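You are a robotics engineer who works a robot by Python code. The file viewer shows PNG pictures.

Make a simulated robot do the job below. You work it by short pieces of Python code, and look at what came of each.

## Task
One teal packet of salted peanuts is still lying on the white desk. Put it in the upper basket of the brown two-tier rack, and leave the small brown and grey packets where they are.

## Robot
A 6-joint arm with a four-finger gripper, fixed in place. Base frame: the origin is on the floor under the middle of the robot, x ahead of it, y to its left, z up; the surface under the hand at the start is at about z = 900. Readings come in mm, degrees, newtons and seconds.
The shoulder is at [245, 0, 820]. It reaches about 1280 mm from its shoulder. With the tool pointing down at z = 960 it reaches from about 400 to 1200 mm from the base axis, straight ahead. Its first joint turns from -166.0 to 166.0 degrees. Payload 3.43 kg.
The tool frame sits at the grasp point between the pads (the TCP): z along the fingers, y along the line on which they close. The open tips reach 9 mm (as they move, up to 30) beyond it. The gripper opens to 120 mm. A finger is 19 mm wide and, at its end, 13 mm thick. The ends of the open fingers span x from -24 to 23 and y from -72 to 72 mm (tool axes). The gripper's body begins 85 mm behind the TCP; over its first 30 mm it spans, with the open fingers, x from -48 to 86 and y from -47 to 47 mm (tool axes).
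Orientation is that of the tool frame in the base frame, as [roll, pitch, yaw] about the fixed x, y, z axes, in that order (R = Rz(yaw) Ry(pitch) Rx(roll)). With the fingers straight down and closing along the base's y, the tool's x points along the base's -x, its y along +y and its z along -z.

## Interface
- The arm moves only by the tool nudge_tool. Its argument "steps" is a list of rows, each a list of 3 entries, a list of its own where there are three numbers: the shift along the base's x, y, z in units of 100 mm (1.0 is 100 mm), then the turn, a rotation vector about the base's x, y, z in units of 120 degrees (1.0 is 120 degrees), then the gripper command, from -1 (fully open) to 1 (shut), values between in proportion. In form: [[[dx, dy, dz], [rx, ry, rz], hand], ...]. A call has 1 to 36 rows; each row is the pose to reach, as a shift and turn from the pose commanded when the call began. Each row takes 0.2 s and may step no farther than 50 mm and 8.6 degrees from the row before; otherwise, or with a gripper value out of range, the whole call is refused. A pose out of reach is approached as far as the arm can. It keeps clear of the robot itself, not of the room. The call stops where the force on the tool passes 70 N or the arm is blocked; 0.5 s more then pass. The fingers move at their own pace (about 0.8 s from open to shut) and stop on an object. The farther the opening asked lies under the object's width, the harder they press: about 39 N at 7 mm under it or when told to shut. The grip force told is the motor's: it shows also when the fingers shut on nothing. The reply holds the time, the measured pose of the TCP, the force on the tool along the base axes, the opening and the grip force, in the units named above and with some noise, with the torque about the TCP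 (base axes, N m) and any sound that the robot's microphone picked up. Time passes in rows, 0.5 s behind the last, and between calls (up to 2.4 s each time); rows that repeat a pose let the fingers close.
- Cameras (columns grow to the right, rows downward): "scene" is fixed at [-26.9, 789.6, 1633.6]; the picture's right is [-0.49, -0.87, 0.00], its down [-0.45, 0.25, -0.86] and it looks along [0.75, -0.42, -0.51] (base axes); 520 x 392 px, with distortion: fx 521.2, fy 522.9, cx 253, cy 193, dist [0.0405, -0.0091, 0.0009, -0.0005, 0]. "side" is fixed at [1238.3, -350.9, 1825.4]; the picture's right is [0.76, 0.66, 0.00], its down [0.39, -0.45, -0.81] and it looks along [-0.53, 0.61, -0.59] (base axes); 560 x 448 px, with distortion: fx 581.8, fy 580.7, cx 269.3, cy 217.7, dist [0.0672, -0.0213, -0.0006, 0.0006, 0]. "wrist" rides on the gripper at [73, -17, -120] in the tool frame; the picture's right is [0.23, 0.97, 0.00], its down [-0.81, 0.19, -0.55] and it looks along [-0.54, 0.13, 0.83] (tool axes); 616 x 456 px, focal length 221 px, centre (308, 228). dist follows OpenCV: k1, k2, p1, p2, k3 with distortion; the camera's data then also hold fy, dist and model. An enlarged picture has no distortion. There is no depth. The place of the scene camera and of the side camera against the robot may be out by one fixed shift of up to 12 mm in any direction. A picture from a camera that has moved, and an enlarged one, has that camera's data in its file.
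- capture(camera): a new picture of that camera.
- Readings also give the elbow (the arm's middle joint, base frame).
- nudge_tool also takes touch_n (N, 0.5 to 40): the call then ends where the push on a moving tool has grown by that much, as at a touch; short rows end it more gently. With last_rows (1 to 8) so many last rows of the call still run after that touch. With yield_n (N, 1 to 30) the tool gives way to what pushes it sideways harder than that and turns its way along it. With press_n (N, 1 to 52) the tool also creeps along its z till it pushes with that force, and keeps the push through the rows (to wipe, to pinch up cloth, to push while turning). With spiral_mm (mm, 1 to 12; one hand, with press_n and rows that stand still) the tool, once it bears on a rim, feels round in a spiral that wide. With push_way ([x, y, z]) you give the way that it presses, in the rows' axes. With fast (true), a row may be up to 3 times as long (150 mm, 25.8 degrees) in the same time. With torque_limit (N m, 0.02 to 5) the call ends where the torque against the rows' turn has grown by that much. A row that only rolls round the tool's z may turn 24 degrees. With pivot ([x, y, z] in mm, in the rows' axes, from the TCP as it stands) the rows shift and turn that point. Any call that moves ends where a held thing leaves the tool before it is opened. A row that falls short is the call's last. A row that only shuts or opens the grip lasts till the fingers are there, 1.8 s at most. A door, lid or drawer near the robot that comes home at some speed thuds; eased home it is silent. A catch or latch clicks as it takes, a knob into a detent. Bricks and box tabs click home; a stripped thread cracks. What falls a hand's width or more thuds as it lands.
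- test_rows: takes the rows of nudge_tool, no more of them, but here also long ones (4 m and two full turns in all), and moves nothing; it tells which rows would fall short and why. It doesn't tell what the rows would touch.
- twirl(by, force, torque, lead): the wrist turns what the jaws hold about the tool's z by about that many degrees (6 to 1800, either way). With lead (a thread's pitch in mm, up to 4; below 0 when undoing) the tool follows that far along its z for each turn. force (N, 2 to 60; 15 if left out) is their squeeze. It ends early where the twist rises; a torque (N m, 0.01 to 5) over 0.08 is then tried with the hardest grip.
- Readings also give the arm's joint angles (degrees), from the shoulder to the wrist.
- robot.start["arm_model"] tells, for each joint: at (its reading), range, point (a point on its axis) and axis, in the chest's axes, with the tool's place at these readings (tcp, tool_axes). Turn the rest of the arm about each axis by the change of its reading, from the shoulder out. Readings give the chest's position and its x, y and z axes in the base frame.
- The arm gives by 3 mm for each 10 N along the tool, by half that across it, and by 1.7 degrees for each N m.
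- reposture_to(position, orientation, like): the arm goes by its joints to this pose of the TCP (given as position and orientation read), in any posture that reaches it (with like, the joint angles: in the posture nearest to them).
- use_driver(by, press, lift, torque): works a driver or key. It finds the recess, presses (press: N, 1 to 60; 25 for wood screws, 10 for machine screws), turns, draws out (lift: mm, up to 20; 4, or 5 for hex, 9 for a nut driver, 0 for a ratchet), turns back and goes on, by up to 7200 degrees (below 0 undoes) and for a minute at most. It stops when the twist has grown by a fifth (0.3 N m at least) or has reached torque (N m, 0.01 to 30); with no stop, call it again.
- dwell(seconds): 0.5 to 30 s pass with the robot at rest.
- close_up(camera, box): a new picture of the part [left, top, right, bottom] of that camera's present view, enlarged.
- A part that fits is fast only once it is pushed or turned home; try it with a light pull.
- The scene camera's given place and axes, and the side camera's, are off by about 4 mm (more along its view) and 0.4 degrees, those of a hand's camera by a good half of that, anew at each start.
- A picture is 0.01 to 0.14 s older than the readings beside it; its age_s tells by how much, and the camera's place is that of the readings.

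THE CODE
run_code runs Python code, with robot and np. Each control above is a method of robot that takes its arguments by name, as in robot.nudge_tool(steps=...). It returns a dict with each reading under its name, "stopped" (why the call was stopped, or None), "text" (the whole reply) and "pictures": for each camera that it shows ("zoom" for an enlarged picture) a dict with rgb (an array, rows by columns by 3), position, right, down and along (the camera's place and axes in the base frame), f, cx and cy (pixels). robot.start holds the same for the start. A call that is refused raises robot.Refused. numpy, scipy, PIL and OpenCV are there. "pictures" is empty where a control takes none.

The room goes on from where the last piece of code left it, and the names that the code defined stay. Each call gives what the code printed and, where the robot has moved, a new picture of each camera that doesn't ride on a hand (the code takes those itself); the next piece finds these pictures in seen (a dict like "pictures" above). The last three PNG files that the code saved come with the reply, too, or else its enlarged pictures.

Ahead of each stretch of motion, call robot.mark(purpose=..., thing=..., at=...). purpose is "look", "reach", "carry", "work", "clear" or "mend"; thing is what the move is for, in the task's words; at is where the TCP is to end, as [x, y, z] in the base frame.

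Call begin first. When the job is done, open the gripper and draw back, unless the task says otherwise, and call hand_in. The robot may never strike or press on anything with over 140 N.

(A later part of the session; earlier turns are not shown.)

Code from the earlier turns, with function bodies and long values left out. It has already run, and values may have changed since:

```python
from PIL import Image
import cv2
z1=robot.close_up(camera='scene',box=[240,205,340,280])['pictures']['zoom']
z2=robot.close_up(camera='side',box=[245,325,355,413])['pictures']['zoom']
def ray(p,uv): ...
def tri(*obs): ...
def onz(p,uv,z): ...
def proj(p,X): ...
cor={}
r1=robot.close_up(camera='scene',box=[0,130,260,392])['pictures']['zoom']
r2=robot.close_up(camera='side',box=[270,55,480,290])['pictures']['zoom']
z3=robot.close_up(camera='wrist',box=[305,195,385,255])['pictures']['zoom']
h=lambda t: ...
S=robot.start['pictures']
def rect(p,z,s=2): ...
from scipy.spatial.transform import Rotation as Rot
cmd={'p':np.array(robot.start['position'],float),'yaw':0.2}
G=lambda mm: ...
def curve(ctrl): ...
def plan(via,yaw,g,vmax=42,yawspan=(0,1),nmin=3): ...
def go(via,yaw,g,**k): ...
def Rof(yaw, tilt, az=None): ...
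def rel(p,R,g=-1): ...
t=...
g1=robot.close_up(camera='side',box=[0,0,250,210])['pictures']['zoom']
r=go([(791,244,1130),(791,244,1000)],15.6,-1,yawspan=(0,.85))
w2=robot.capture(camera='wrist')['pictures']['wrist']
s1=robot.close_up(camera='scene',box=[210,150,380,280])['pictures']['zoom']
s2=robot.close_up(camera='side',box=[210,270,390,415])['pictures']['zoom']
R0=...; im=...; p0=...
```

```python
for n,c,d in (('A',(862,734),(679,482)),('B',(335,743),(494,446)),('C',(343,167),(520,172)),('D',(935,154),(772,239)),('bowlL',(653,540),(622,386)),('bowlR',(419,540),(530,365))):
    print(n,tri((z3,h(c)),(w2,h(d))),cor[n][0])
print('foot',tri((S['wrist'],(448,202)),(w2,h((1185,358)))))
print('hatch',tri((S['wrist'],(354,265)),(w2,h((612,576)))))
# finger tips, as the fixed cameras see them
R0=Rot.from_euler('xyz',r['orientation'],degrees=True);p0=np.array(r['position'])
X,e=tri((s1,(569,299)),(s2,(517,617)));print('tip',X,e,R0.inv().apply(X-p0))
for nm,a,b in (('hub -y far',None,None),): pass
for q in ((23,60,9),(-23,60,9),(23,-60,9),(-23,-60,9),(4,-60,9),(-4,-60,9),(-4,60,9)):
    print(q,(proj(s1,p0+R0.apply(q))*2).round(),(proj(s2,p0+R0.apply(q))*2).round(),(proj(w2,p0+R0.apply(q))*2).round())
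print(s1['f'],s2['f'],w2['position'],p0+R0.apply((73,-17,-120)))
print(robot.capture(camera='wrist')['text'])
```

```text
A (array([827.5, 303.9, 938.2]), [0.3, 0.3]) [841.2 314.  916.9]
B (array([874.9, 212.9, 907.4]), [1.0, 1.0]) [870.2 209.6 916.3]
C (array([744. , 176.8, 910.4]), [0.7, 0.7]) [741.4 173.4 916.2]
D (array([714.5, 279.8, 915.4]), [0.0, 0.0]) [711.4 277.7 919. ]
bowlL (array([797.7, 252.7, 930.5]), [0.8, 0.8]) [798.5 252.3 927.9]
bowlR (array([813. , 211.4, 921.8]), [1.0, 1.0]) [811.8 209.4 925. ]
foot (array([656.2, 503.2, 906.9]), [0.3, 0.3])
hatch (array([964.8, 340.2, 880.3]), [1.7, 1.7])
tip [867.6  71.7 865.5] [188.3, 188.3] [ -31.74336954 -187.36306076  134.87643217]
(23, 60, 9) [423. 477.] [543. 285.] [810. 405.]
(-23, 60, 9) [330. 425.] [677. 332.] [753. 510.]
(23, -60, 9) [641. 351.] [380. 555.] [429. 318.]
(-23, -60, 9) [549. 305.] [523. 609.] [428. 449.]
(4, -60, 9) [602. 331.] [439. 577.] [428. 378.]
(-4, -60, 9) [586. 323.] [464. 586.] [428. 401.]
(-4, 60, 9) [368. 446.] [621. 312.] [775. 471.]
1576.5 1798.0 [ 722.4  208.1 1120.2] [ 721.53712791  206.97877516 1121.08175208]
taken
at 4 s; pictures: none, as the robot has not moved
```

```python
def shifted(p,dr,dd):
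    q=dict(p);q['position']=p['position']-dr*p['right']-dd*p['down'];return q
d1=(p0-s1['position'])@s1['along']/s1['f']/2;d2=(p0-s2['position'])@s2['along']/s2['f']/2
o1=(20*d1,-5.5*d1);o2=(0,-10*d2);print(o1,o2)
c2={}
for n,a,b,d in (('A',(63,177),(484,177),(679,482)),('B',(226,83),(381,392),(494,446)),('C',(448,202),(48,265),(520,172)),('D',(288,307),(167,62),(772,239)),('bowlL',(230,166),(299,197),(622,386)),('bowlR',(293,129),(253,291),(530,365))):
    c2[n]=tri((shifted(z1,*o1),a),(shifted(z2,*o2),b),(w2,h(d)))
    print(n,tri((shifted(z1,*o1),a),(shifted(z2,*o2),b)),c2[n],onz(w2,h(d),913))
print('hatch',tri((shifted(r1,*o1),h((724,281))),(shifted(S['side'],*o2),(389,390))),tri((shifted(r1,*o1),h((724,281))),(shifted(S['side'],*o2),(389,390)),(w2,h((612,576)))))
print('waist',onz(w2,h((525,330)),913),onz(w2,h((699,370)),913))
for n,a,b in (('near_front',(645,113),(388,352)),('near_wall',(251,61),(832,334)),('far_front',(260,605),(301,77))):
    print(n,tri((shifted(r1,*o1),h(a)),(shifted(r2,*o2),h(b))))
```

```text
(np.float64(7.378710434506819), np.float64(-2.0291453694893753)) (0, np.float64(-3.0241427975528365))
A (array([843.5, 317.3, 912.7]), [0.0, 0.0]) (array([843. , 317.4, 912.4]), [0.5, 0.3, 0.7]) [841.9 316.8 913. ]
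B (array([872.7, 212.5, 912.1]), [0.2, 0.2]) (array([872. , 212.8, 911.5]), [0.9, 0.3, 1.0]) [869.7 212.8 913. ]
C (array([744. , 175.8, 912.1]), [0.9, 0.9]) (array([743.6, 176.6, 912. ]), [0.9, 1.2, 1.0]) [743.2 177.7 913. ]
D (array([713.7, 280.6, 914.8]), [0.6, 0.6]) (array([714.1, 280.3, 914.7]), [0.6, 0.7, 0.5]) [714.4 280.6 913. ]
bowlL (array([800.9, 255.3, 923.8]), [0.4, 0.4]) (array([800.6, 255.3, 923.6]), [0.7, 0.2, 0.5]) [804.2 257.6 913. ]
bowlR (array([814.2, 212.1, 920.8]), [1.1, 1.1]) (array([813.6, 212.2, 920.5]), [1.6, 0.8, 0.9]) [816.1 212.  913. ]
hatch (array([948.2, 329.7, 897.7]), [0.5, 0.5]) (array([948.2, 329.6, 897.4]), [0.3, 0.7, 0.5])
waist [800.9 203.2 913. ] [778.3 287.2 913. ]
near_front (array([ 652.7,  511.6, 1239.2]), [2.9, 2.9])
near_wall (array([ 821.9,  680.9, 1238.9]), [0.2, 0.2])
far_front (array([ 391.9,  768.8, 1242.3]), [2.9, 2.9])
at 4 s; pictures: none, as the robot has not moved
```

```python
cmd['p']=np.array([788.4,244.2,1000.6])
robot.mark(purpose='reach',thing='teal packet of salted peanuts',at=[793,247,924])
rows,pts=plan([(793,246.7,965),(793,246.7,924)],15.8,-1,vmax=24)
rows.append([rows[-1][0],rows[-1][1],G(104)])
rows.append([rows[-1][0],rows[-1][1],G(81)])
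r=robot.nudge_tool(steps=rows);print(r['text'])
cmd['p']=pts[-1];cmd['yaw']=15.8;cmd['R']=Rof(15.8,0)
def look(b1,b2):
    global w2,s1,s2
    w2=robot.capture(camera='wrist')['pictures']['wrist']
    s1=robot.close_up(camera='scene',box=b1)['pictures']['zoom']
    s2=robot.close_up(camera='side',box=b2)['pictures']['zoom']
    for n,p in (('w2',w2),('s1',s1),('s2',s2)):
        Image.fromarray(cv2.resize((p['rgb']*1.4).clip(0,255).astype('u1'),None,fx=2,fy=2,interpolation=cv2.INTER_CUBIC)).save(n+'.png')
look([230,185,350,275],[235,310,365,414])
```

```text
time: 6.5
position: [794.2, 245.7, 925.8]
orientation: [179.6, 0.0, -164.3]
force: [0.5, 0.3, 0.6]
mean force: [-0.12, 0.0, 0.19]
moment: [-0.03, -0.02, -0.02]
opening: 81.4
grasp_force: 1.4
joint angles: [-24.6, 7.7, 0.0, 107.7, 0.0, 89.3, 8.8]
elbow: [305.4, 27.8, 1313.7]
joints allow a turn about the tool's z of: [160.0, -180.0]
chest position: [255.8, 0.8, 817.2]
chest axes: [[0.9999, 0.0002, -0.0133], [-0.0002, 1.0, 0.0], [0.0133, 0.0, 0.9999]]
at 7 s; pictures: scene, side, w2.png, s1.png, s2.png
```

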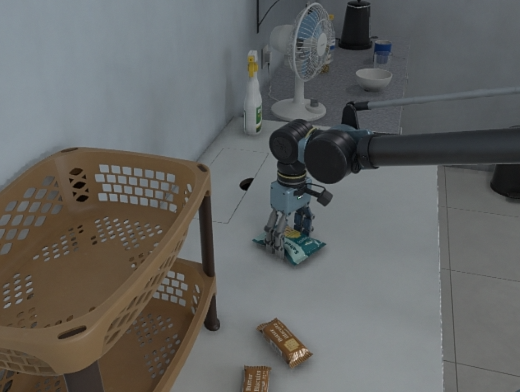

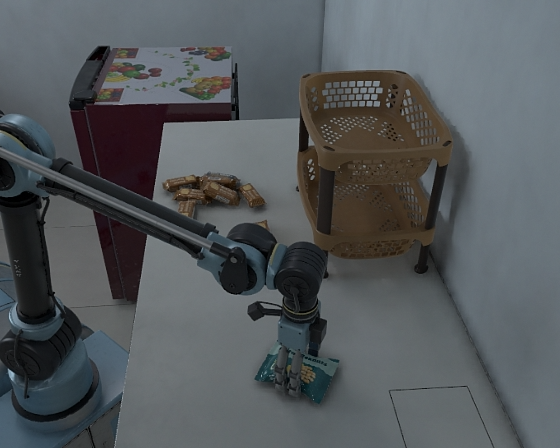

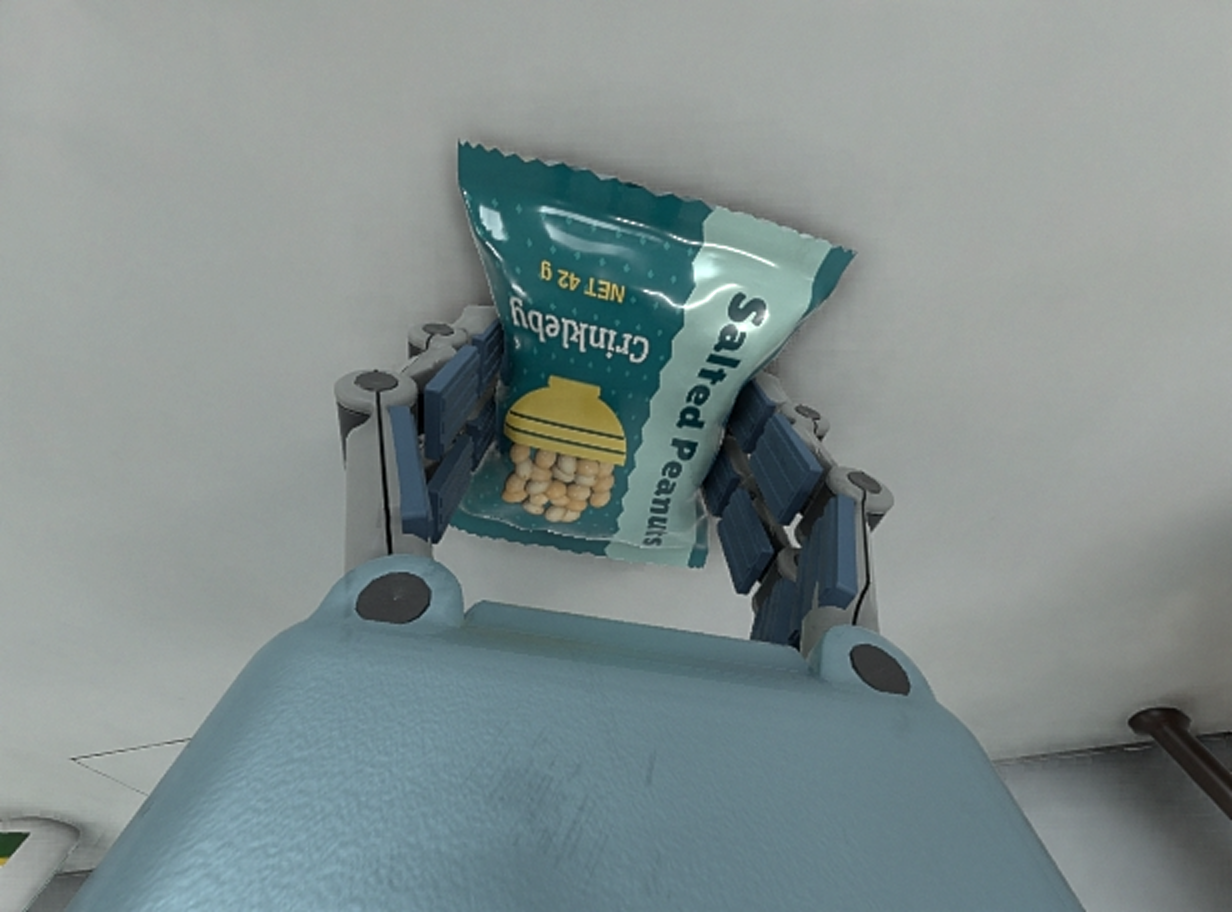

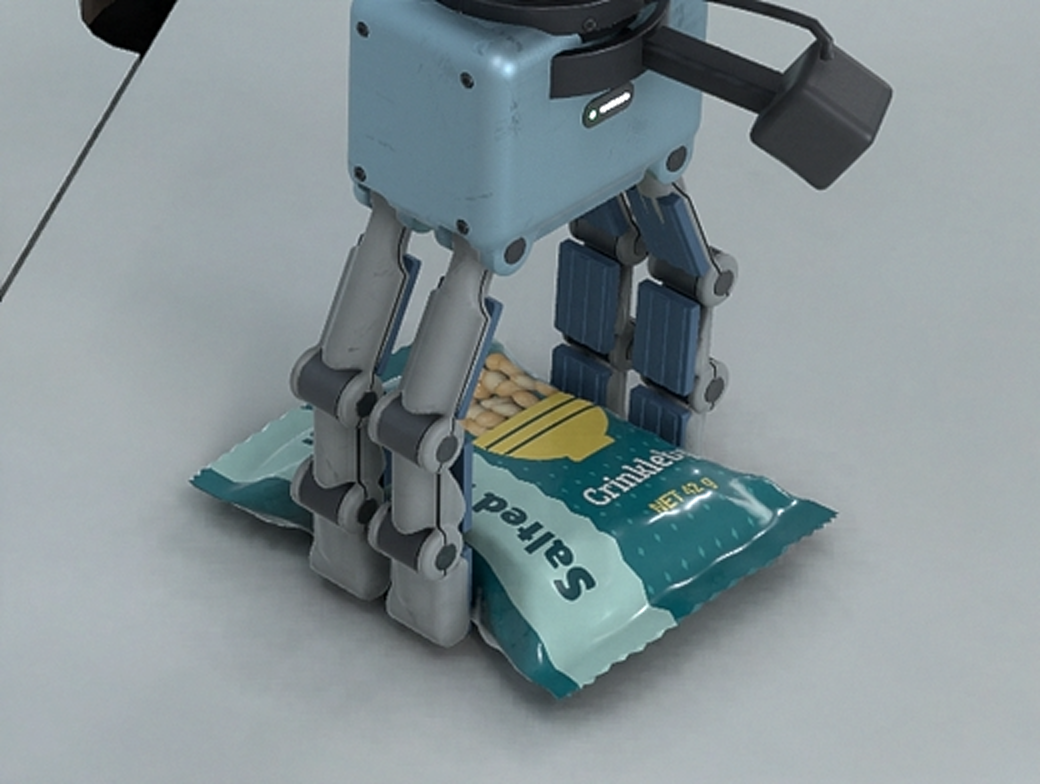

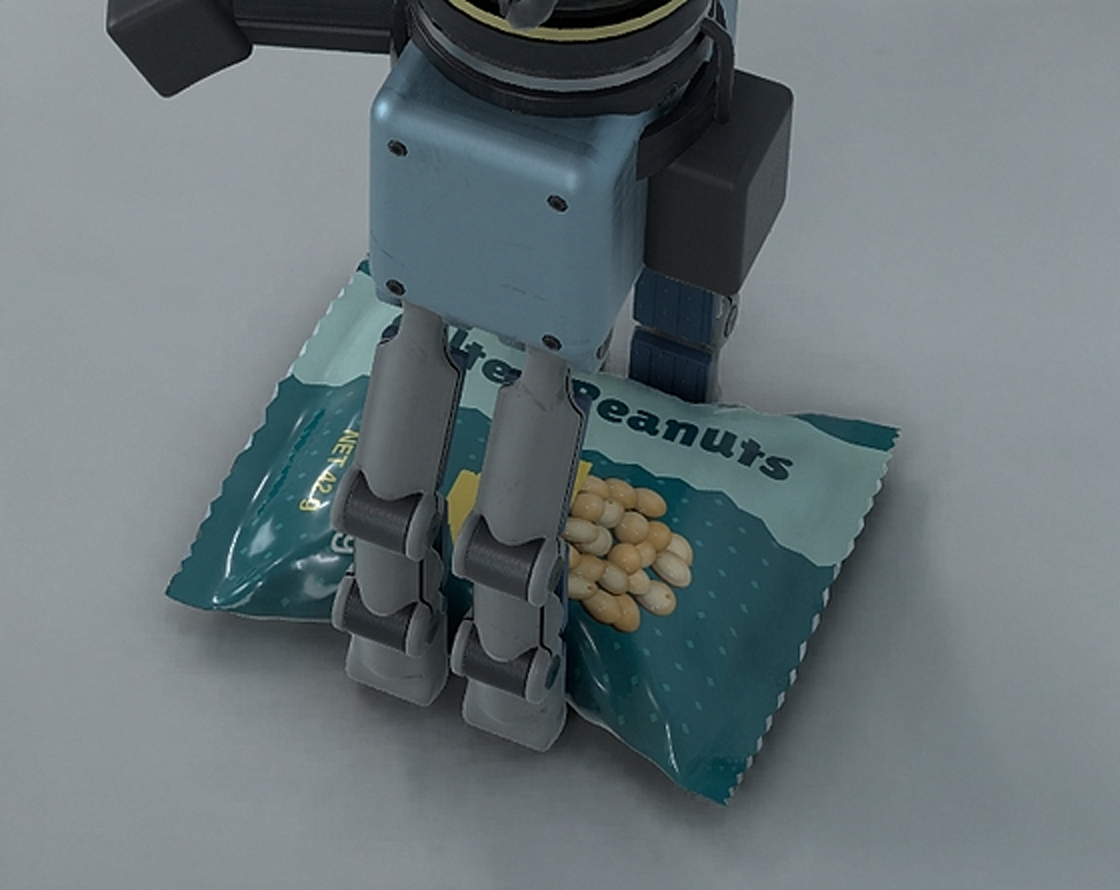

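```python
r=robot.nudge_tool(steps=[[[0,0,0],[0,0,0],G(68)]]);print(r['text'])
look([230,185,350,275],[235,310,365,414])
```

```text
time: 7.3
position: [793.8, 246.6, 927.3]
orientation: [179.6, 0.2, -164.3]
force: [0.9, 1.1, 8.0]
mean force: [0.56, 0.48, 5.44]
moment: [0.11, -0.12, -0.01]
opening: 67.9
grasp_force: 4.1
joint angles: [-24.6, 7.5, 0.0, 107.5, 0.0, 89.0, 8.9]
elbow: [303.4, 27.4, 1312.3]
joints allow a turn about the tool's z of: [160.0, -180.0]
chest position: [255.7, 0.7, 817.3]
chest axes: [[0.9999, 0.0001, -0.0131], [-0.0001, 1.0, 0.0], [0.0131, 0.0, 0.9999]]
at 7 s; pictures: scene, side, w2.png, s1.png, s2.png
```

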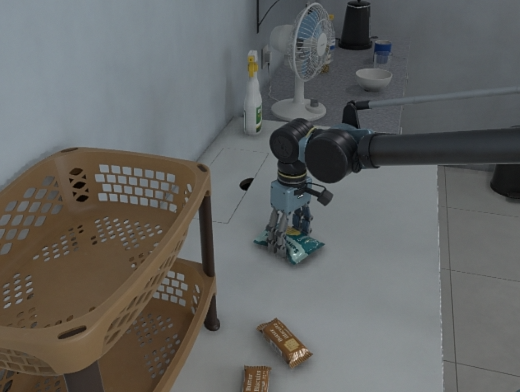

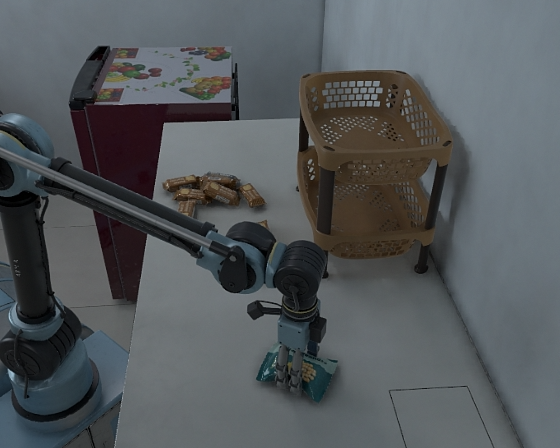

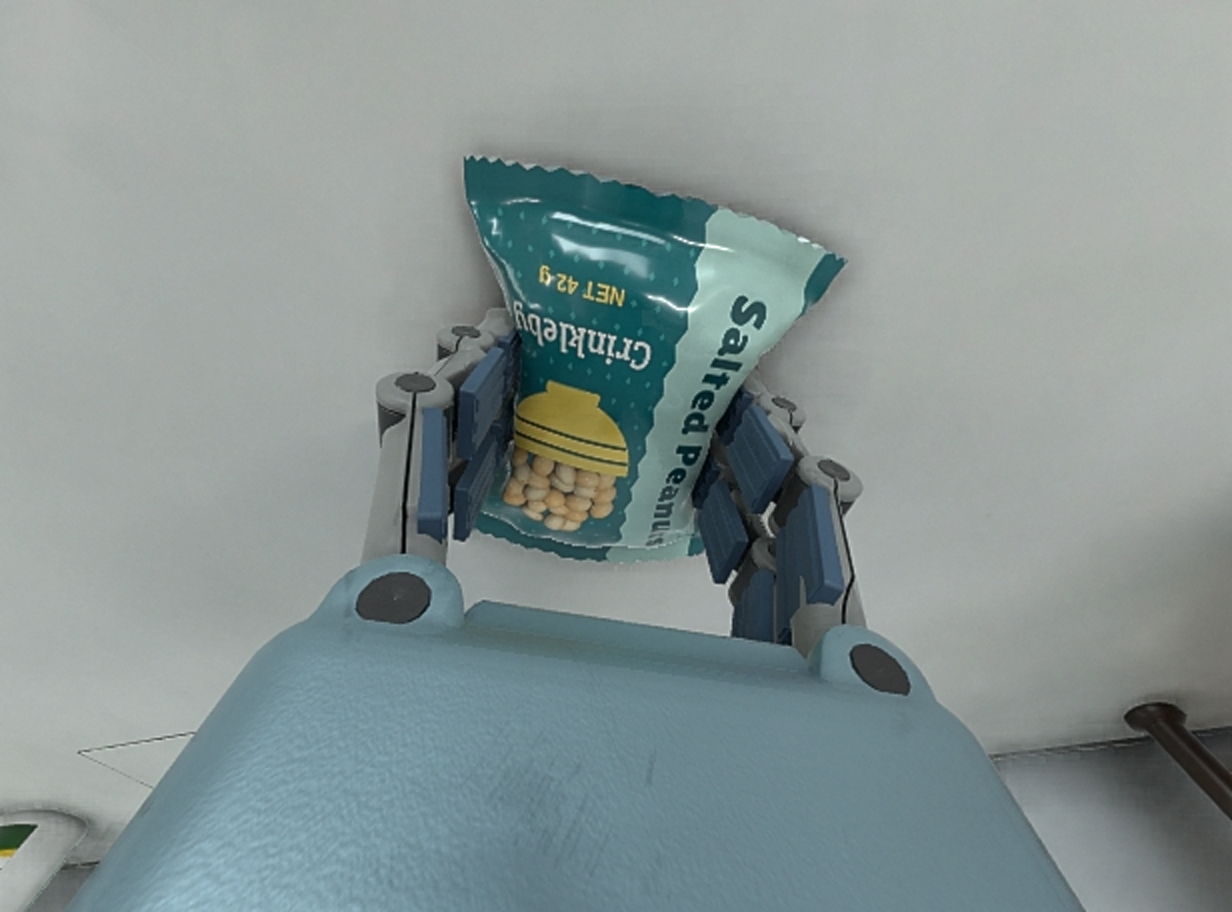

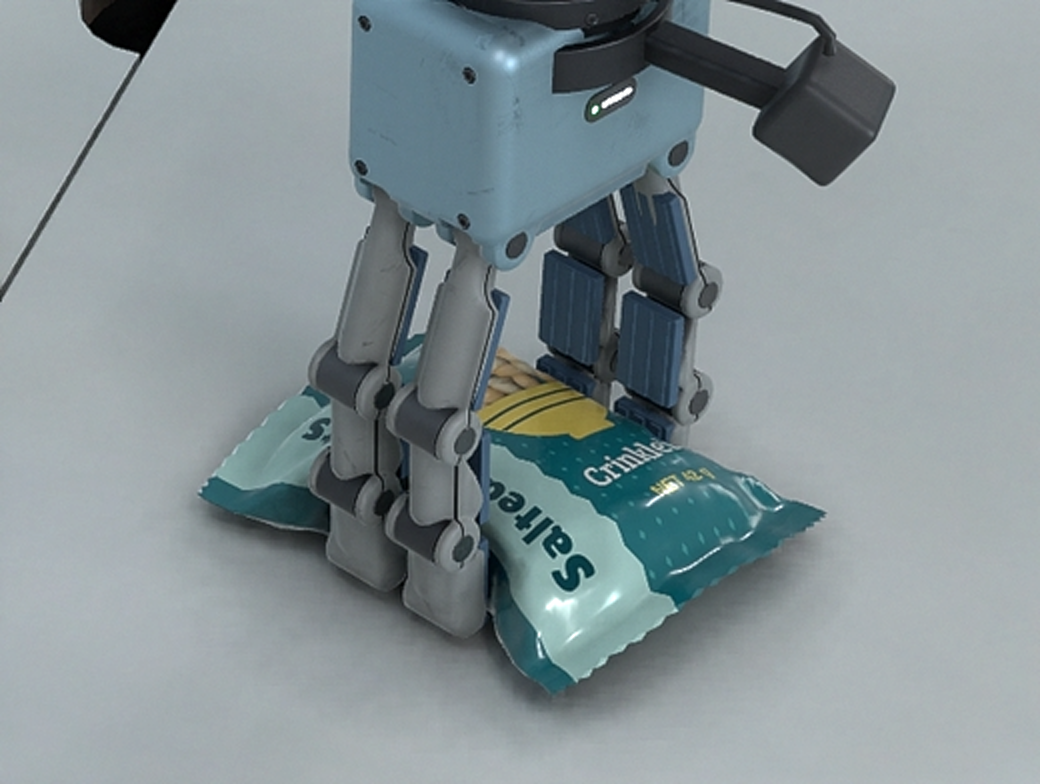

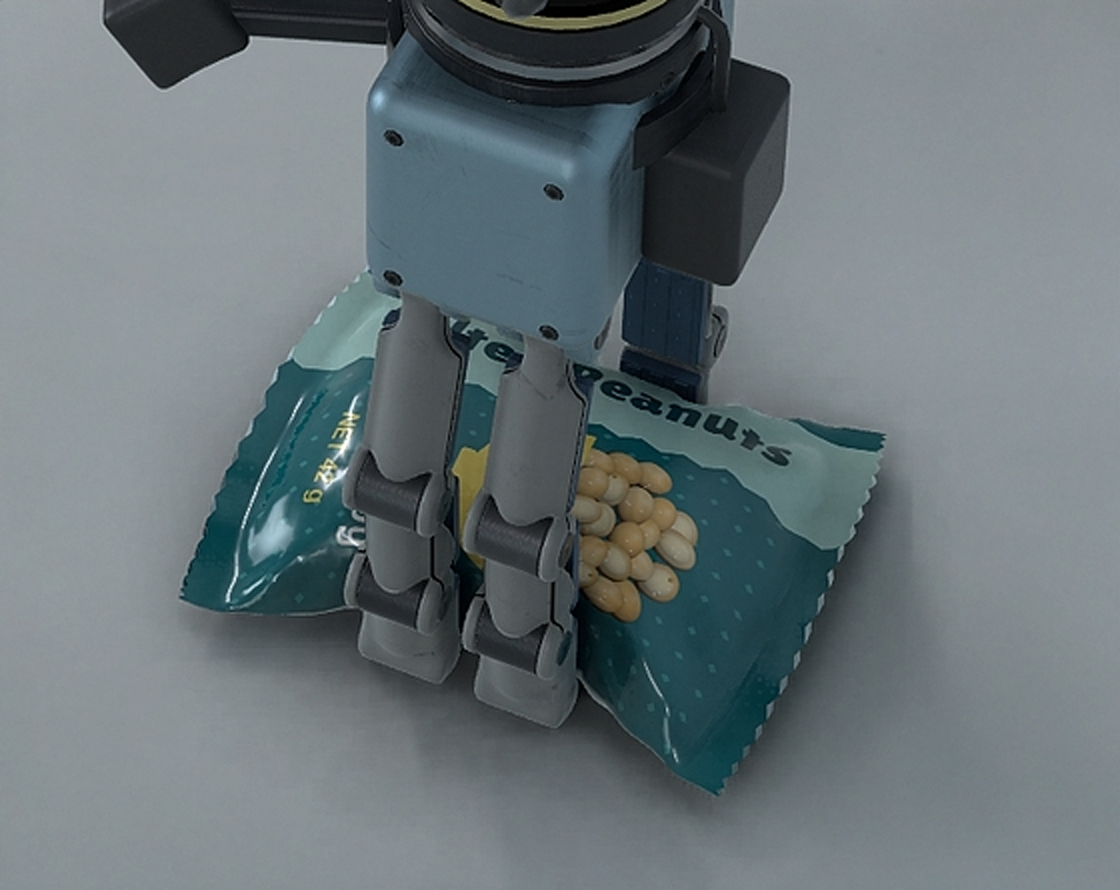

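```python
cur=np.array([793.5,246.5,925,15.8,0.])
def plan5(start,via,vmax=40,nmin=3,ramp=3.5):
    P=curve([start]+list(via));W=np.array([1,1,1,3,4.])
    s=np.r_[0,np.cumsum(np.linalg.norm(np.diff(P,axis=0)*W,axis=1))];n=nmin
    while True:
        i=np.arange(n);v=np.minimum(1,np.minimum((i+0.7)/ramp,(n-i-0.3)/ramp));v=v/v.sum()*s[-1]
        if v.max()<=vmax:break
        n+=1
    return np.array([[np.interp(x,s,P[:,j]) for j in range(5)] for x in np.cumsum(v)])
def rows5(start,pts,g):
    R0=Rof(start[3],start[4]);g=np.broadcast_to(g,len(pts))
    return [[((p[:3]-start[:3])/100).tolist(),(np.degrees((Rof(p[3],p[4])*R0.inv()).as_rotvec())/120).tolist(),float(gi)] for p,gi in zip(pts,g)]
A=plan5(cur,[(793.5,246.5,1040,15.8,0),(745,340,1335,28,18),(665,590,1330,43,26),(622,696,1300,45,24)])
B=plan5(A[-1],[(620,700,1240,45,15),(620,700,1178,45,2)],vmax=28)
print(len(A),len(B));print(A.round());print(B.round())
print(robot.test_rows(steps=rows5(cur,np.vstack([A,B,[[620,700,1160,45,1]]])[-36:],G(64)))['text'])
```

```text
23 9
[[7.930e+02 2.470e+02 9.330e+02 1.600e+01 0.000e+00]
 [7.930e+02 2.470e+02 9.520e+02 1.600e+01 0.000e+00]
 [7.920e+02 2.490e+02 9.820e+02 1.600e+01 1.000e+00]
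 [7.900e+02 2.540e+02 1.021e+03 1.700e+01 1.000e+00]
 [7.860e+02 2.600e+02 1.059e+03 1.800e+01 3.000e+00]
 [7.820e+02 2.680e+02 1.097e+03 1.900e+01 4.000e+00]
 [7.770e+02 2.780e+02 1.134e+03 2.000e+01 6.000e+00]
 [7.720e+02 2.880e+02 1.171e+03 2.100e+01 8.000e+00]
 [7.660e+02 3.000e+02 1.206e+03 2.300e+01 1.000e+01]
 [7.590e+02 3.150e+02 1.241e+03 2.400e+01 1.200e+01]
 [7.510e+02 3.350e+02 1.272e+03 2.600e+01 1.500e+01]
 [7.410e+02 3.600e+02 1.298e+03 2.800e+01 1.700e+01]
 [7.300e+02 3.910e+02 1.318e+03 3.100e+01 1.900e+01]
 [7.180e+02 4.250e+02 1.329e+03 3.300e+01 2.100e+01]
 [7.060e+02 4.610e+02 1.333e+03 3.500e+01 2.200e+01]
 [6.940e+02 4.980e+02 1.331e+03 3.700e+01 2.300e+01]
 [6.820e+02 5.350e+02 1.329e+03 3.900e+01 2.400e+01]
 [6.690e+02 5.720e+02 1.325e+03 4.100e+01 2.400e+01]
 [6.560e+02 6.080e+02 1.320e+03 4.300e+01 2.500e+01]
 [6.420e+02 6.440e+02 1.313e+03 4.400e+01 2.500e+01]
 [6.320e+02 6.720e+02 1.306e+03 4.400e+01 2.400e+01]
 [6.250e+02 6.890e+02 1.302e+03 4.500e+01 2.400e+01]
 [6.220e+02 6.960e+02 1.300e+03 4.500e+01 2.400e+01]]
[[ 622.  696. 1296.   45.   23.]
 [ 622.  697. 1285.   45.   22.]
 [ 621.  698. 1269.   45.   19.]
 [ 621.  699. 1248.   45.   15.]
 [ 620.  699. 1227.   45.   12.]
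 [ 620.  700. 1207.   45.    8.]
 [ 620.  700. 1191.   45.    5.]
 [ 620.  700. 1182.   45.    3.]
 [ 620.  700. 1178.   45.    2.]]
every row is in reach
at 7 s; pictures: scene, side
```

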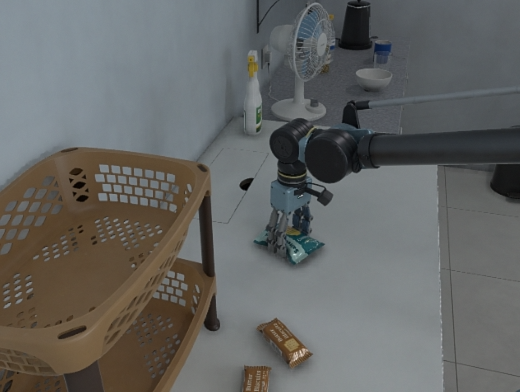

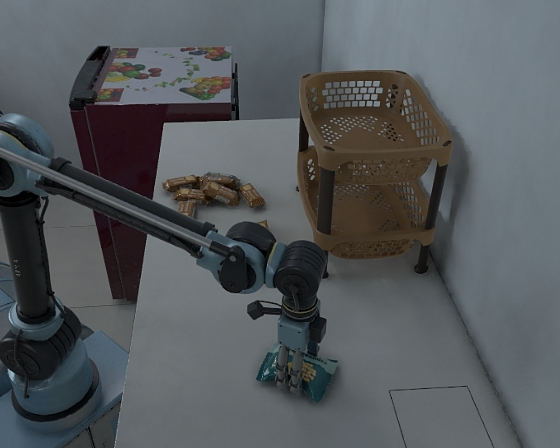

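```python
np.set_printoptions(suppress=True)
robot.mark(purpose='carry',thing='teal packet of salted peanuts',at=[620,700,1168])
g=np.full(len(A),G(64))
r=robot.nudge_tool(steps=rows5(cur,A,g));print(r['text'],r['stopped'])
cur=A[-1]
look([0,60,300,360],[250,20,480,204])
```

```text
time: 12.3
position: [623.6, 693.6, 1299.4]
orientation: [180.0, 24.0, -135.1]
force: [0.5, 0.5, -1.2]
moment: [-0.02, -0.01, -0.02]
opening: 63.0
grasp_force: 1.7
joint angles: [-65.2, 28.8, 0.0, 51.9, -9.6, 67.3, 22.3]
elbow: [347.8, 218.6, 1255.8]
joints allow a turn about the tool's z of: [150.0, -190.0]
chest position: [255.7, 0.8, 817.3]
chest axes: [[0.9999, 0.0, -0.0133], [0.0, 1.0, -0.0001], [0.0133, 0.0001, 0.9999]] None
at 12 s; pictures: scene, side, w2.png, s1.png, s2.png
```

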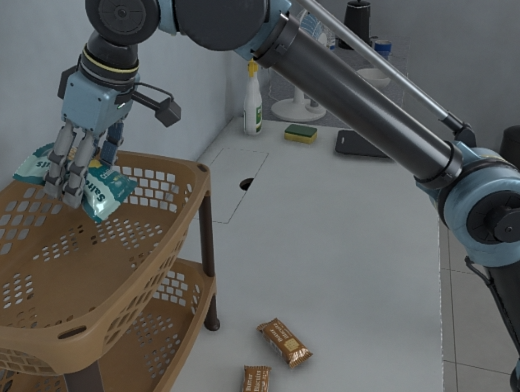

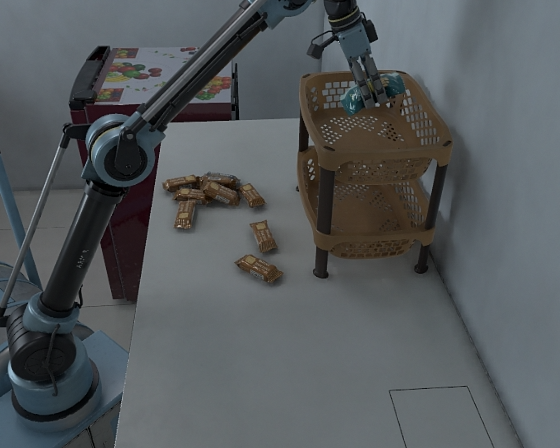

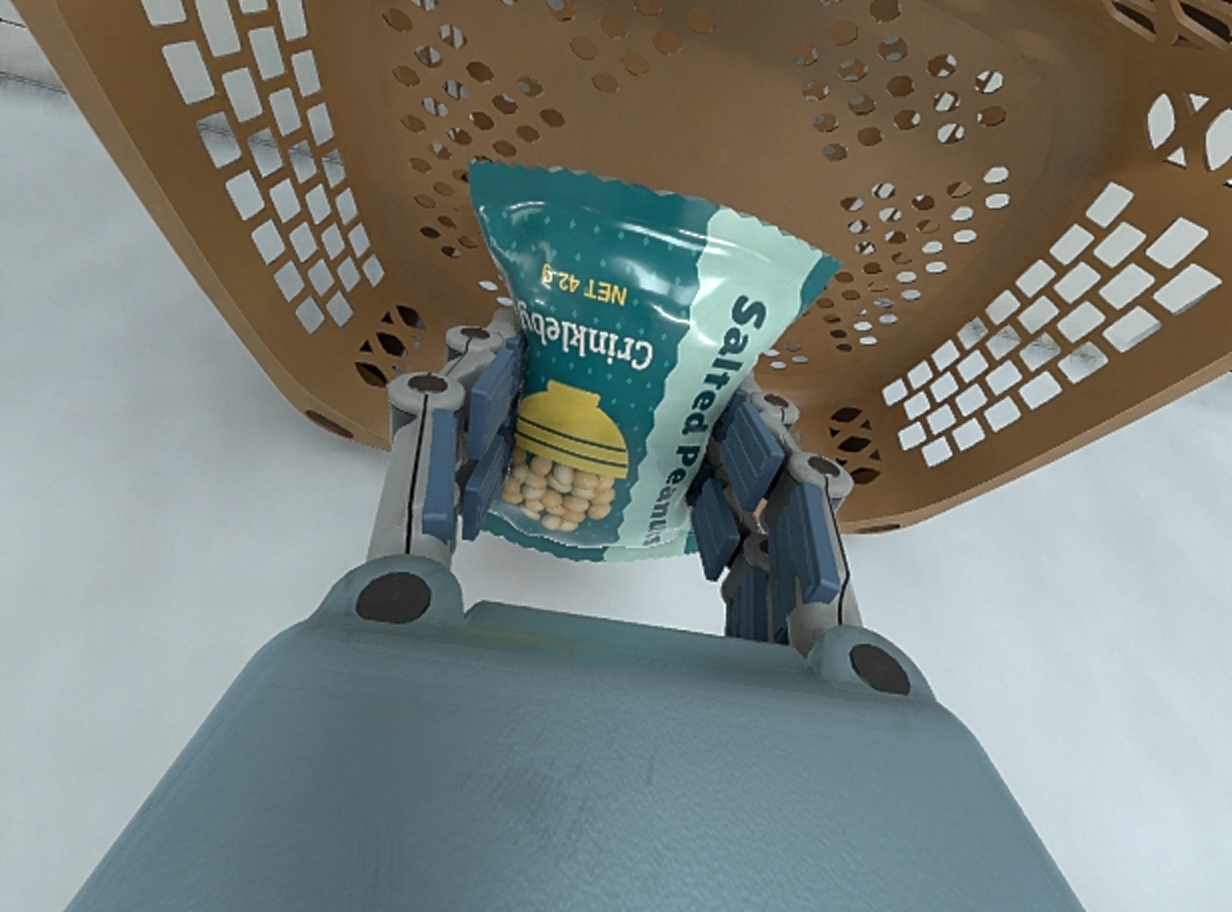

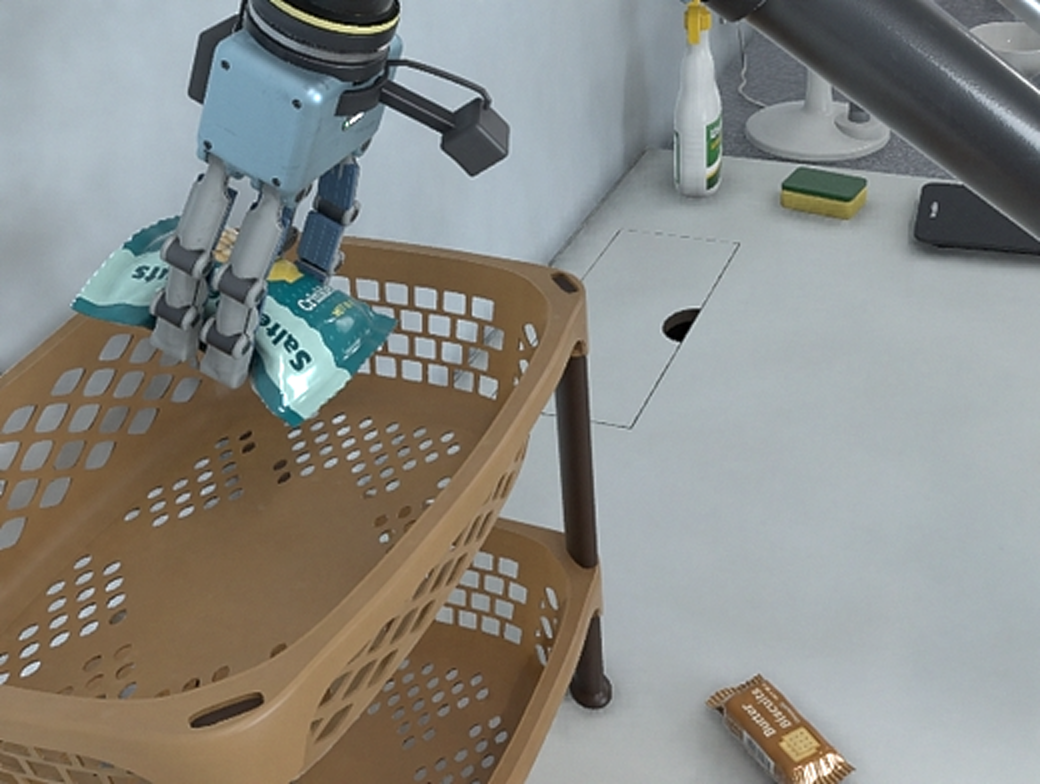

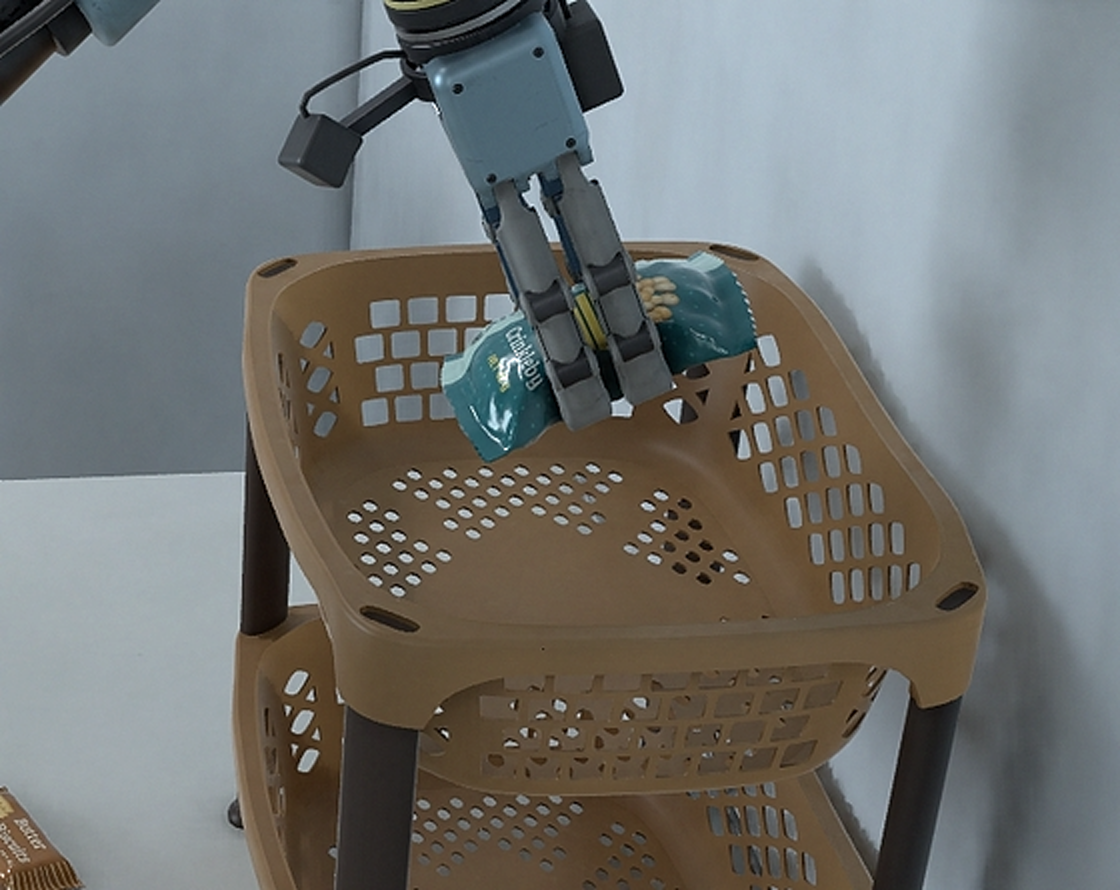

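```python
r=robot.nudge_tool(steps=rows5(cur,B,G(64)));print(r['text'],r['stopped'])
cur=B[-1]
if not r['stopped'] and r['force'][2]<2:
    D=np.array([cur+[0,0,-d,0,-min(1,d/8)] for d in (3.5,6.5,9,11,12.5)])
    r=robot.nudge_tool(steps=rows5(cur,D,G(64)),touch_n=2);print(r['text'],r['stopped'])
    cur=np.r_[r['position'],45,r['orientation'][1]]
look([0,130,260,326],[290,50,460,186])
```

```text
time: 14.5
position: [622.4, 699.2, 1177.4]
orientation: [179.8, 2.2, -135.3]
force: [-0.3, -0.2, -0.5]
moment: [-0.03, -0.02, 0.02]
opening: 63.0
grasp_force: 1.9
joint angles: [-63.1, 34.2, 0.0, 63.7, -1.3, 87.5, 18.4]
elbow: [370.0, 249.9, 1233.9]
joints allow a turn about the tool's z of: [150.0, -190.0]
chest position: [255.8, 0.8, 817.2]
chest axes: [[0.9999, 0.0, -0.0133], [0.0, 1.0, -0.0002], [0.0133, 0.0002, 0.9999]] None
time: 16.3
position: [620.5, 699.9, 1165.5]
orientation: [-180.0, 1.1, -135.3]
force: [0.0, 1.3, 0.5]
moment: [0.0, -0.01, -0.01]
opening: 63.3
grasp_force: 1.6
joint angles: [-63.1, 34.1, 0.0, 65.2, -1.1, 88.6, 18.4]
elbow: [374.6, 248.3, 1232.8]
joints allow a turn about the tool's z of: [150.0, -190.0]
chest position: [255.8, 0.8, 817.2]
chest axes: [[0.9999, 0.0, -0.0133], [0.0, 1.0, -0.0001], [0.0133, 0.0001, 0.9999]]
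stopped in row 5: the force on the tool changed by as much as was asked; the commanded pose now lies on the row's line, as far along as the tool got stopped in row 5: the force on the tool changed by as much as was asked; the commanded pose now lies on the row's line, as far along as the tool got
at 16 s; pictures: scene, side, w2.png, s1.png, s2.png
```

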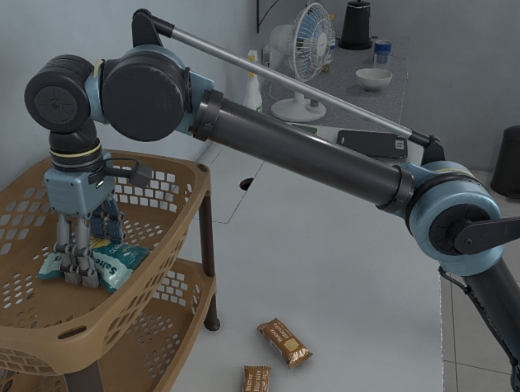

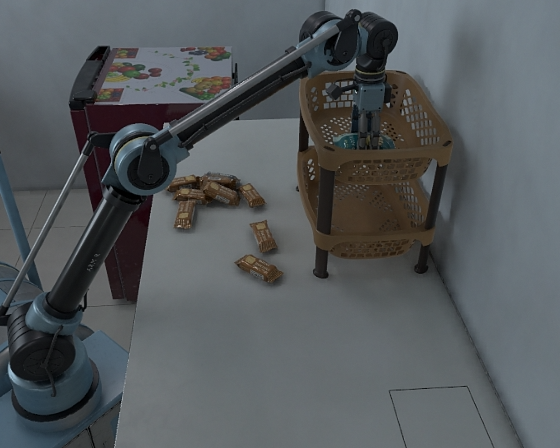

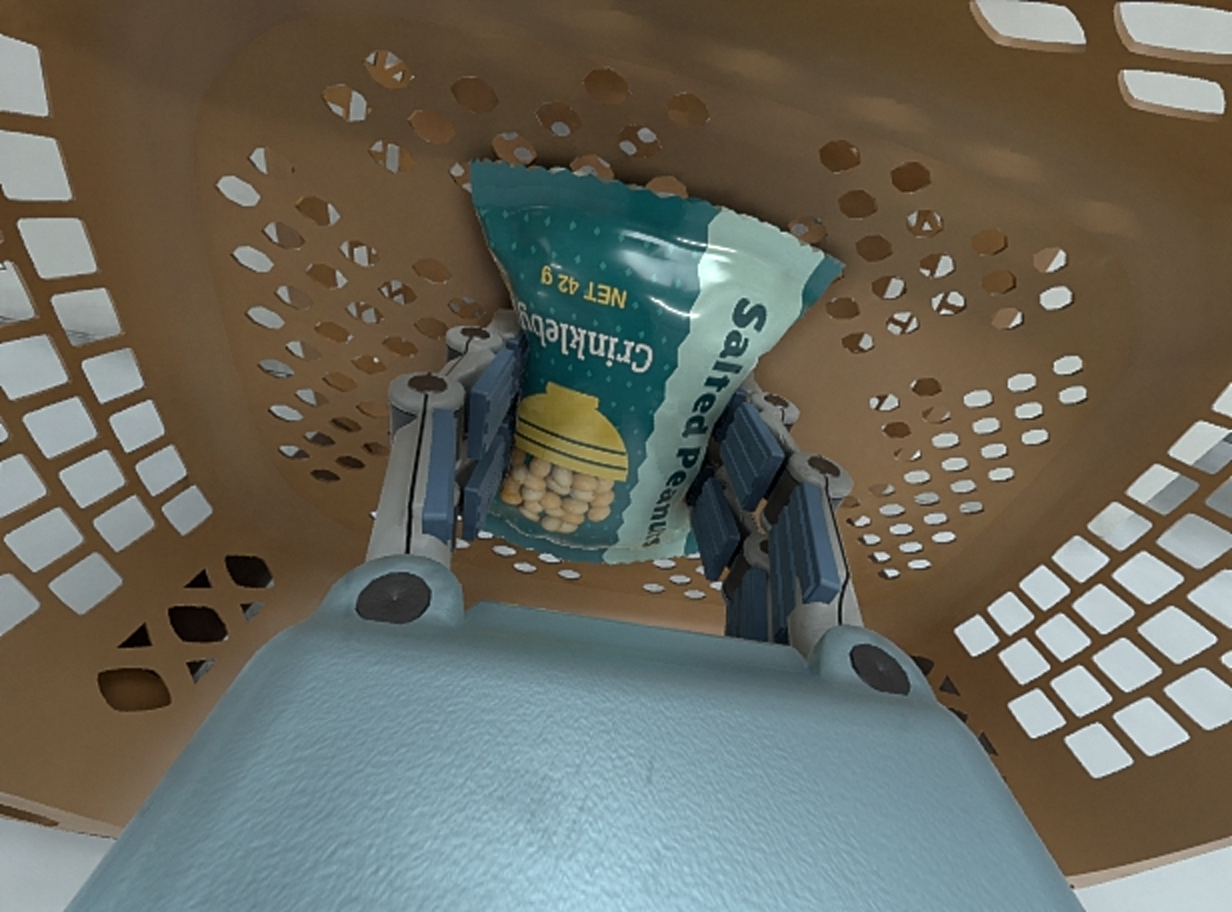

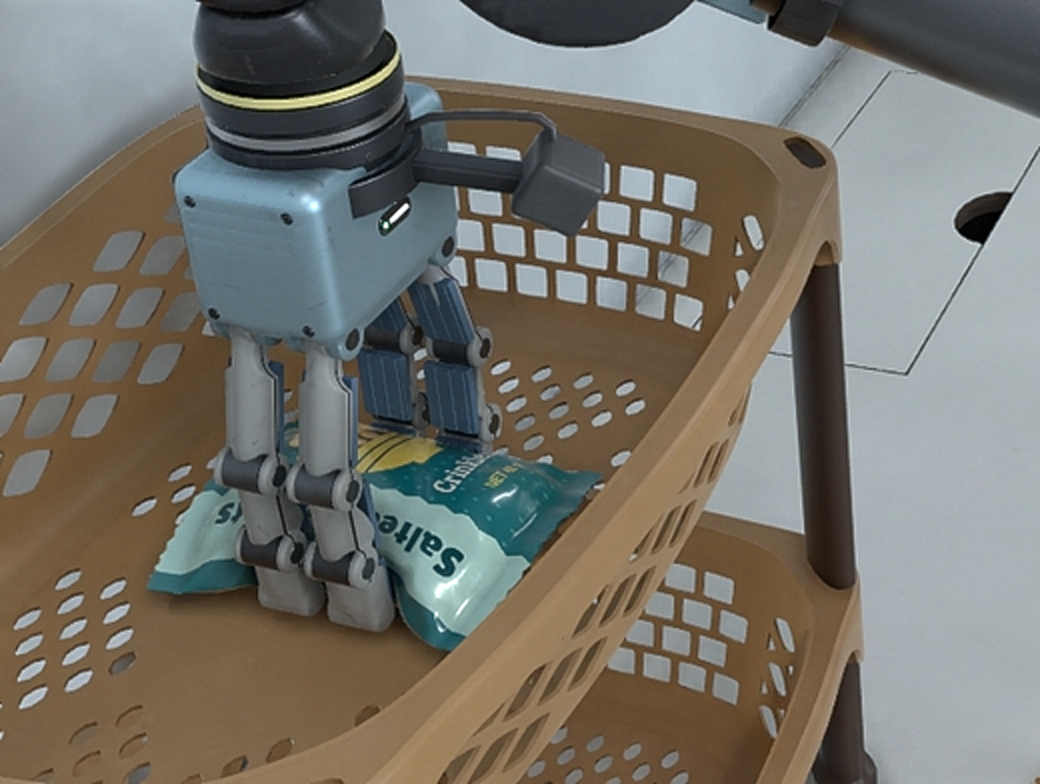

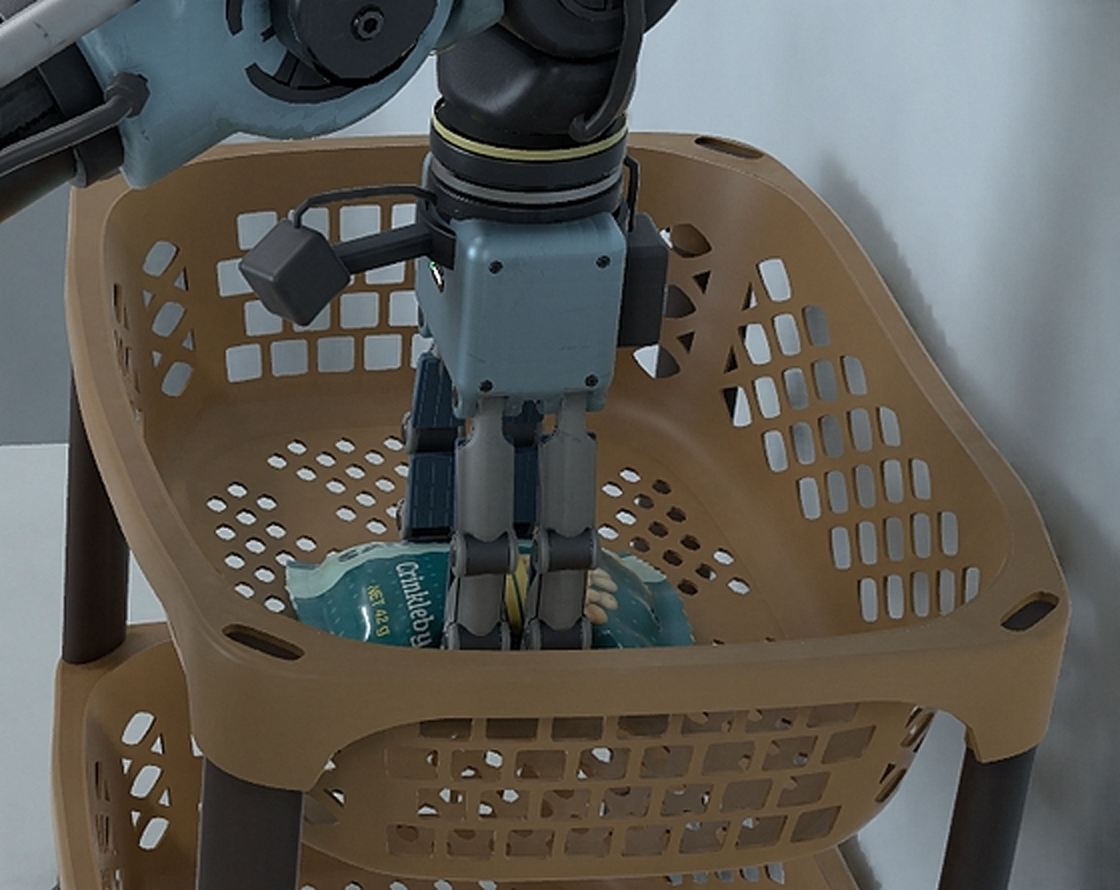

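```python
E=plan5(cur,[(620,700,1205,45,6),(620,694,1325,45,26),(570,480,1350,42,20)],vmax=38)
rows=[[[0,0,0],[0,0,0],-1.0]]+rows5(cur,E,-1.0)
print(E.round())
t=robot.test_rows(steps=rows);print(t['text'])
if t['text'].startswith('every row'):
    robot.mark(purpose='clear',thing='teal packet of salted peanuts',at=[570,480,1350])
    r=robot.nudge_tool(steps=rows);print(r['text'],r['stopped']);cur=E[-1]
    look([0,130,260,326],[150,55,470,311])
```

```text
[[ 620.  700. 1172.   45.    2.]
 [ 620.  700. 1188.   45.    4.]
 [ 620.  699. 1213.   45.    8.]
 [ 620.  698. 1245.   45.   13.]
 [ 620.  695. 1276.   45.   18.]
 [ 614.  671. 1301.   45.   21.]
 [ 607.  639. 1317.   44.   22.]
 [ 599.  604. 1328.   44.   22.]
 [ 591.  568. 1336.   43.   22.]
 [ 582.  532. 1343.   43.   21.]
 [ 576.  505. 1347.   42.   21.]
 [ 572.  487. 1349.   42.   20.]
 [ 570.  480. 1350.   42.   20.]]
every row is in reach
time: 20.3
position: [569.6, 481.0, 1349.7]
orientation: [179.7, 20.0, -138.0]
force: [0.1, 0.2, -0.9]
moment: [0.02, 0.02, -0.01]
opening: 119.6
grasp_force: 0.1
joint angles: [-60.1, 4.3, 0.0, 52.6, -7.0, 70.6, 19.2]
elbow: [264.0, 35.2, 1313.9]
joints allow a turn about the tool's z of: [150.0, -190.0]
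chest position: [255.7, 0.8, 817.3]
chest axes: [[0.9999, 0.0, -0.0133], [0.0, 1.0, -0.0001], [0.0133, 0.0001, 0.9999]] None
at 20 s; pictures: scene, side, w2.png, s1.png, s2.png
```

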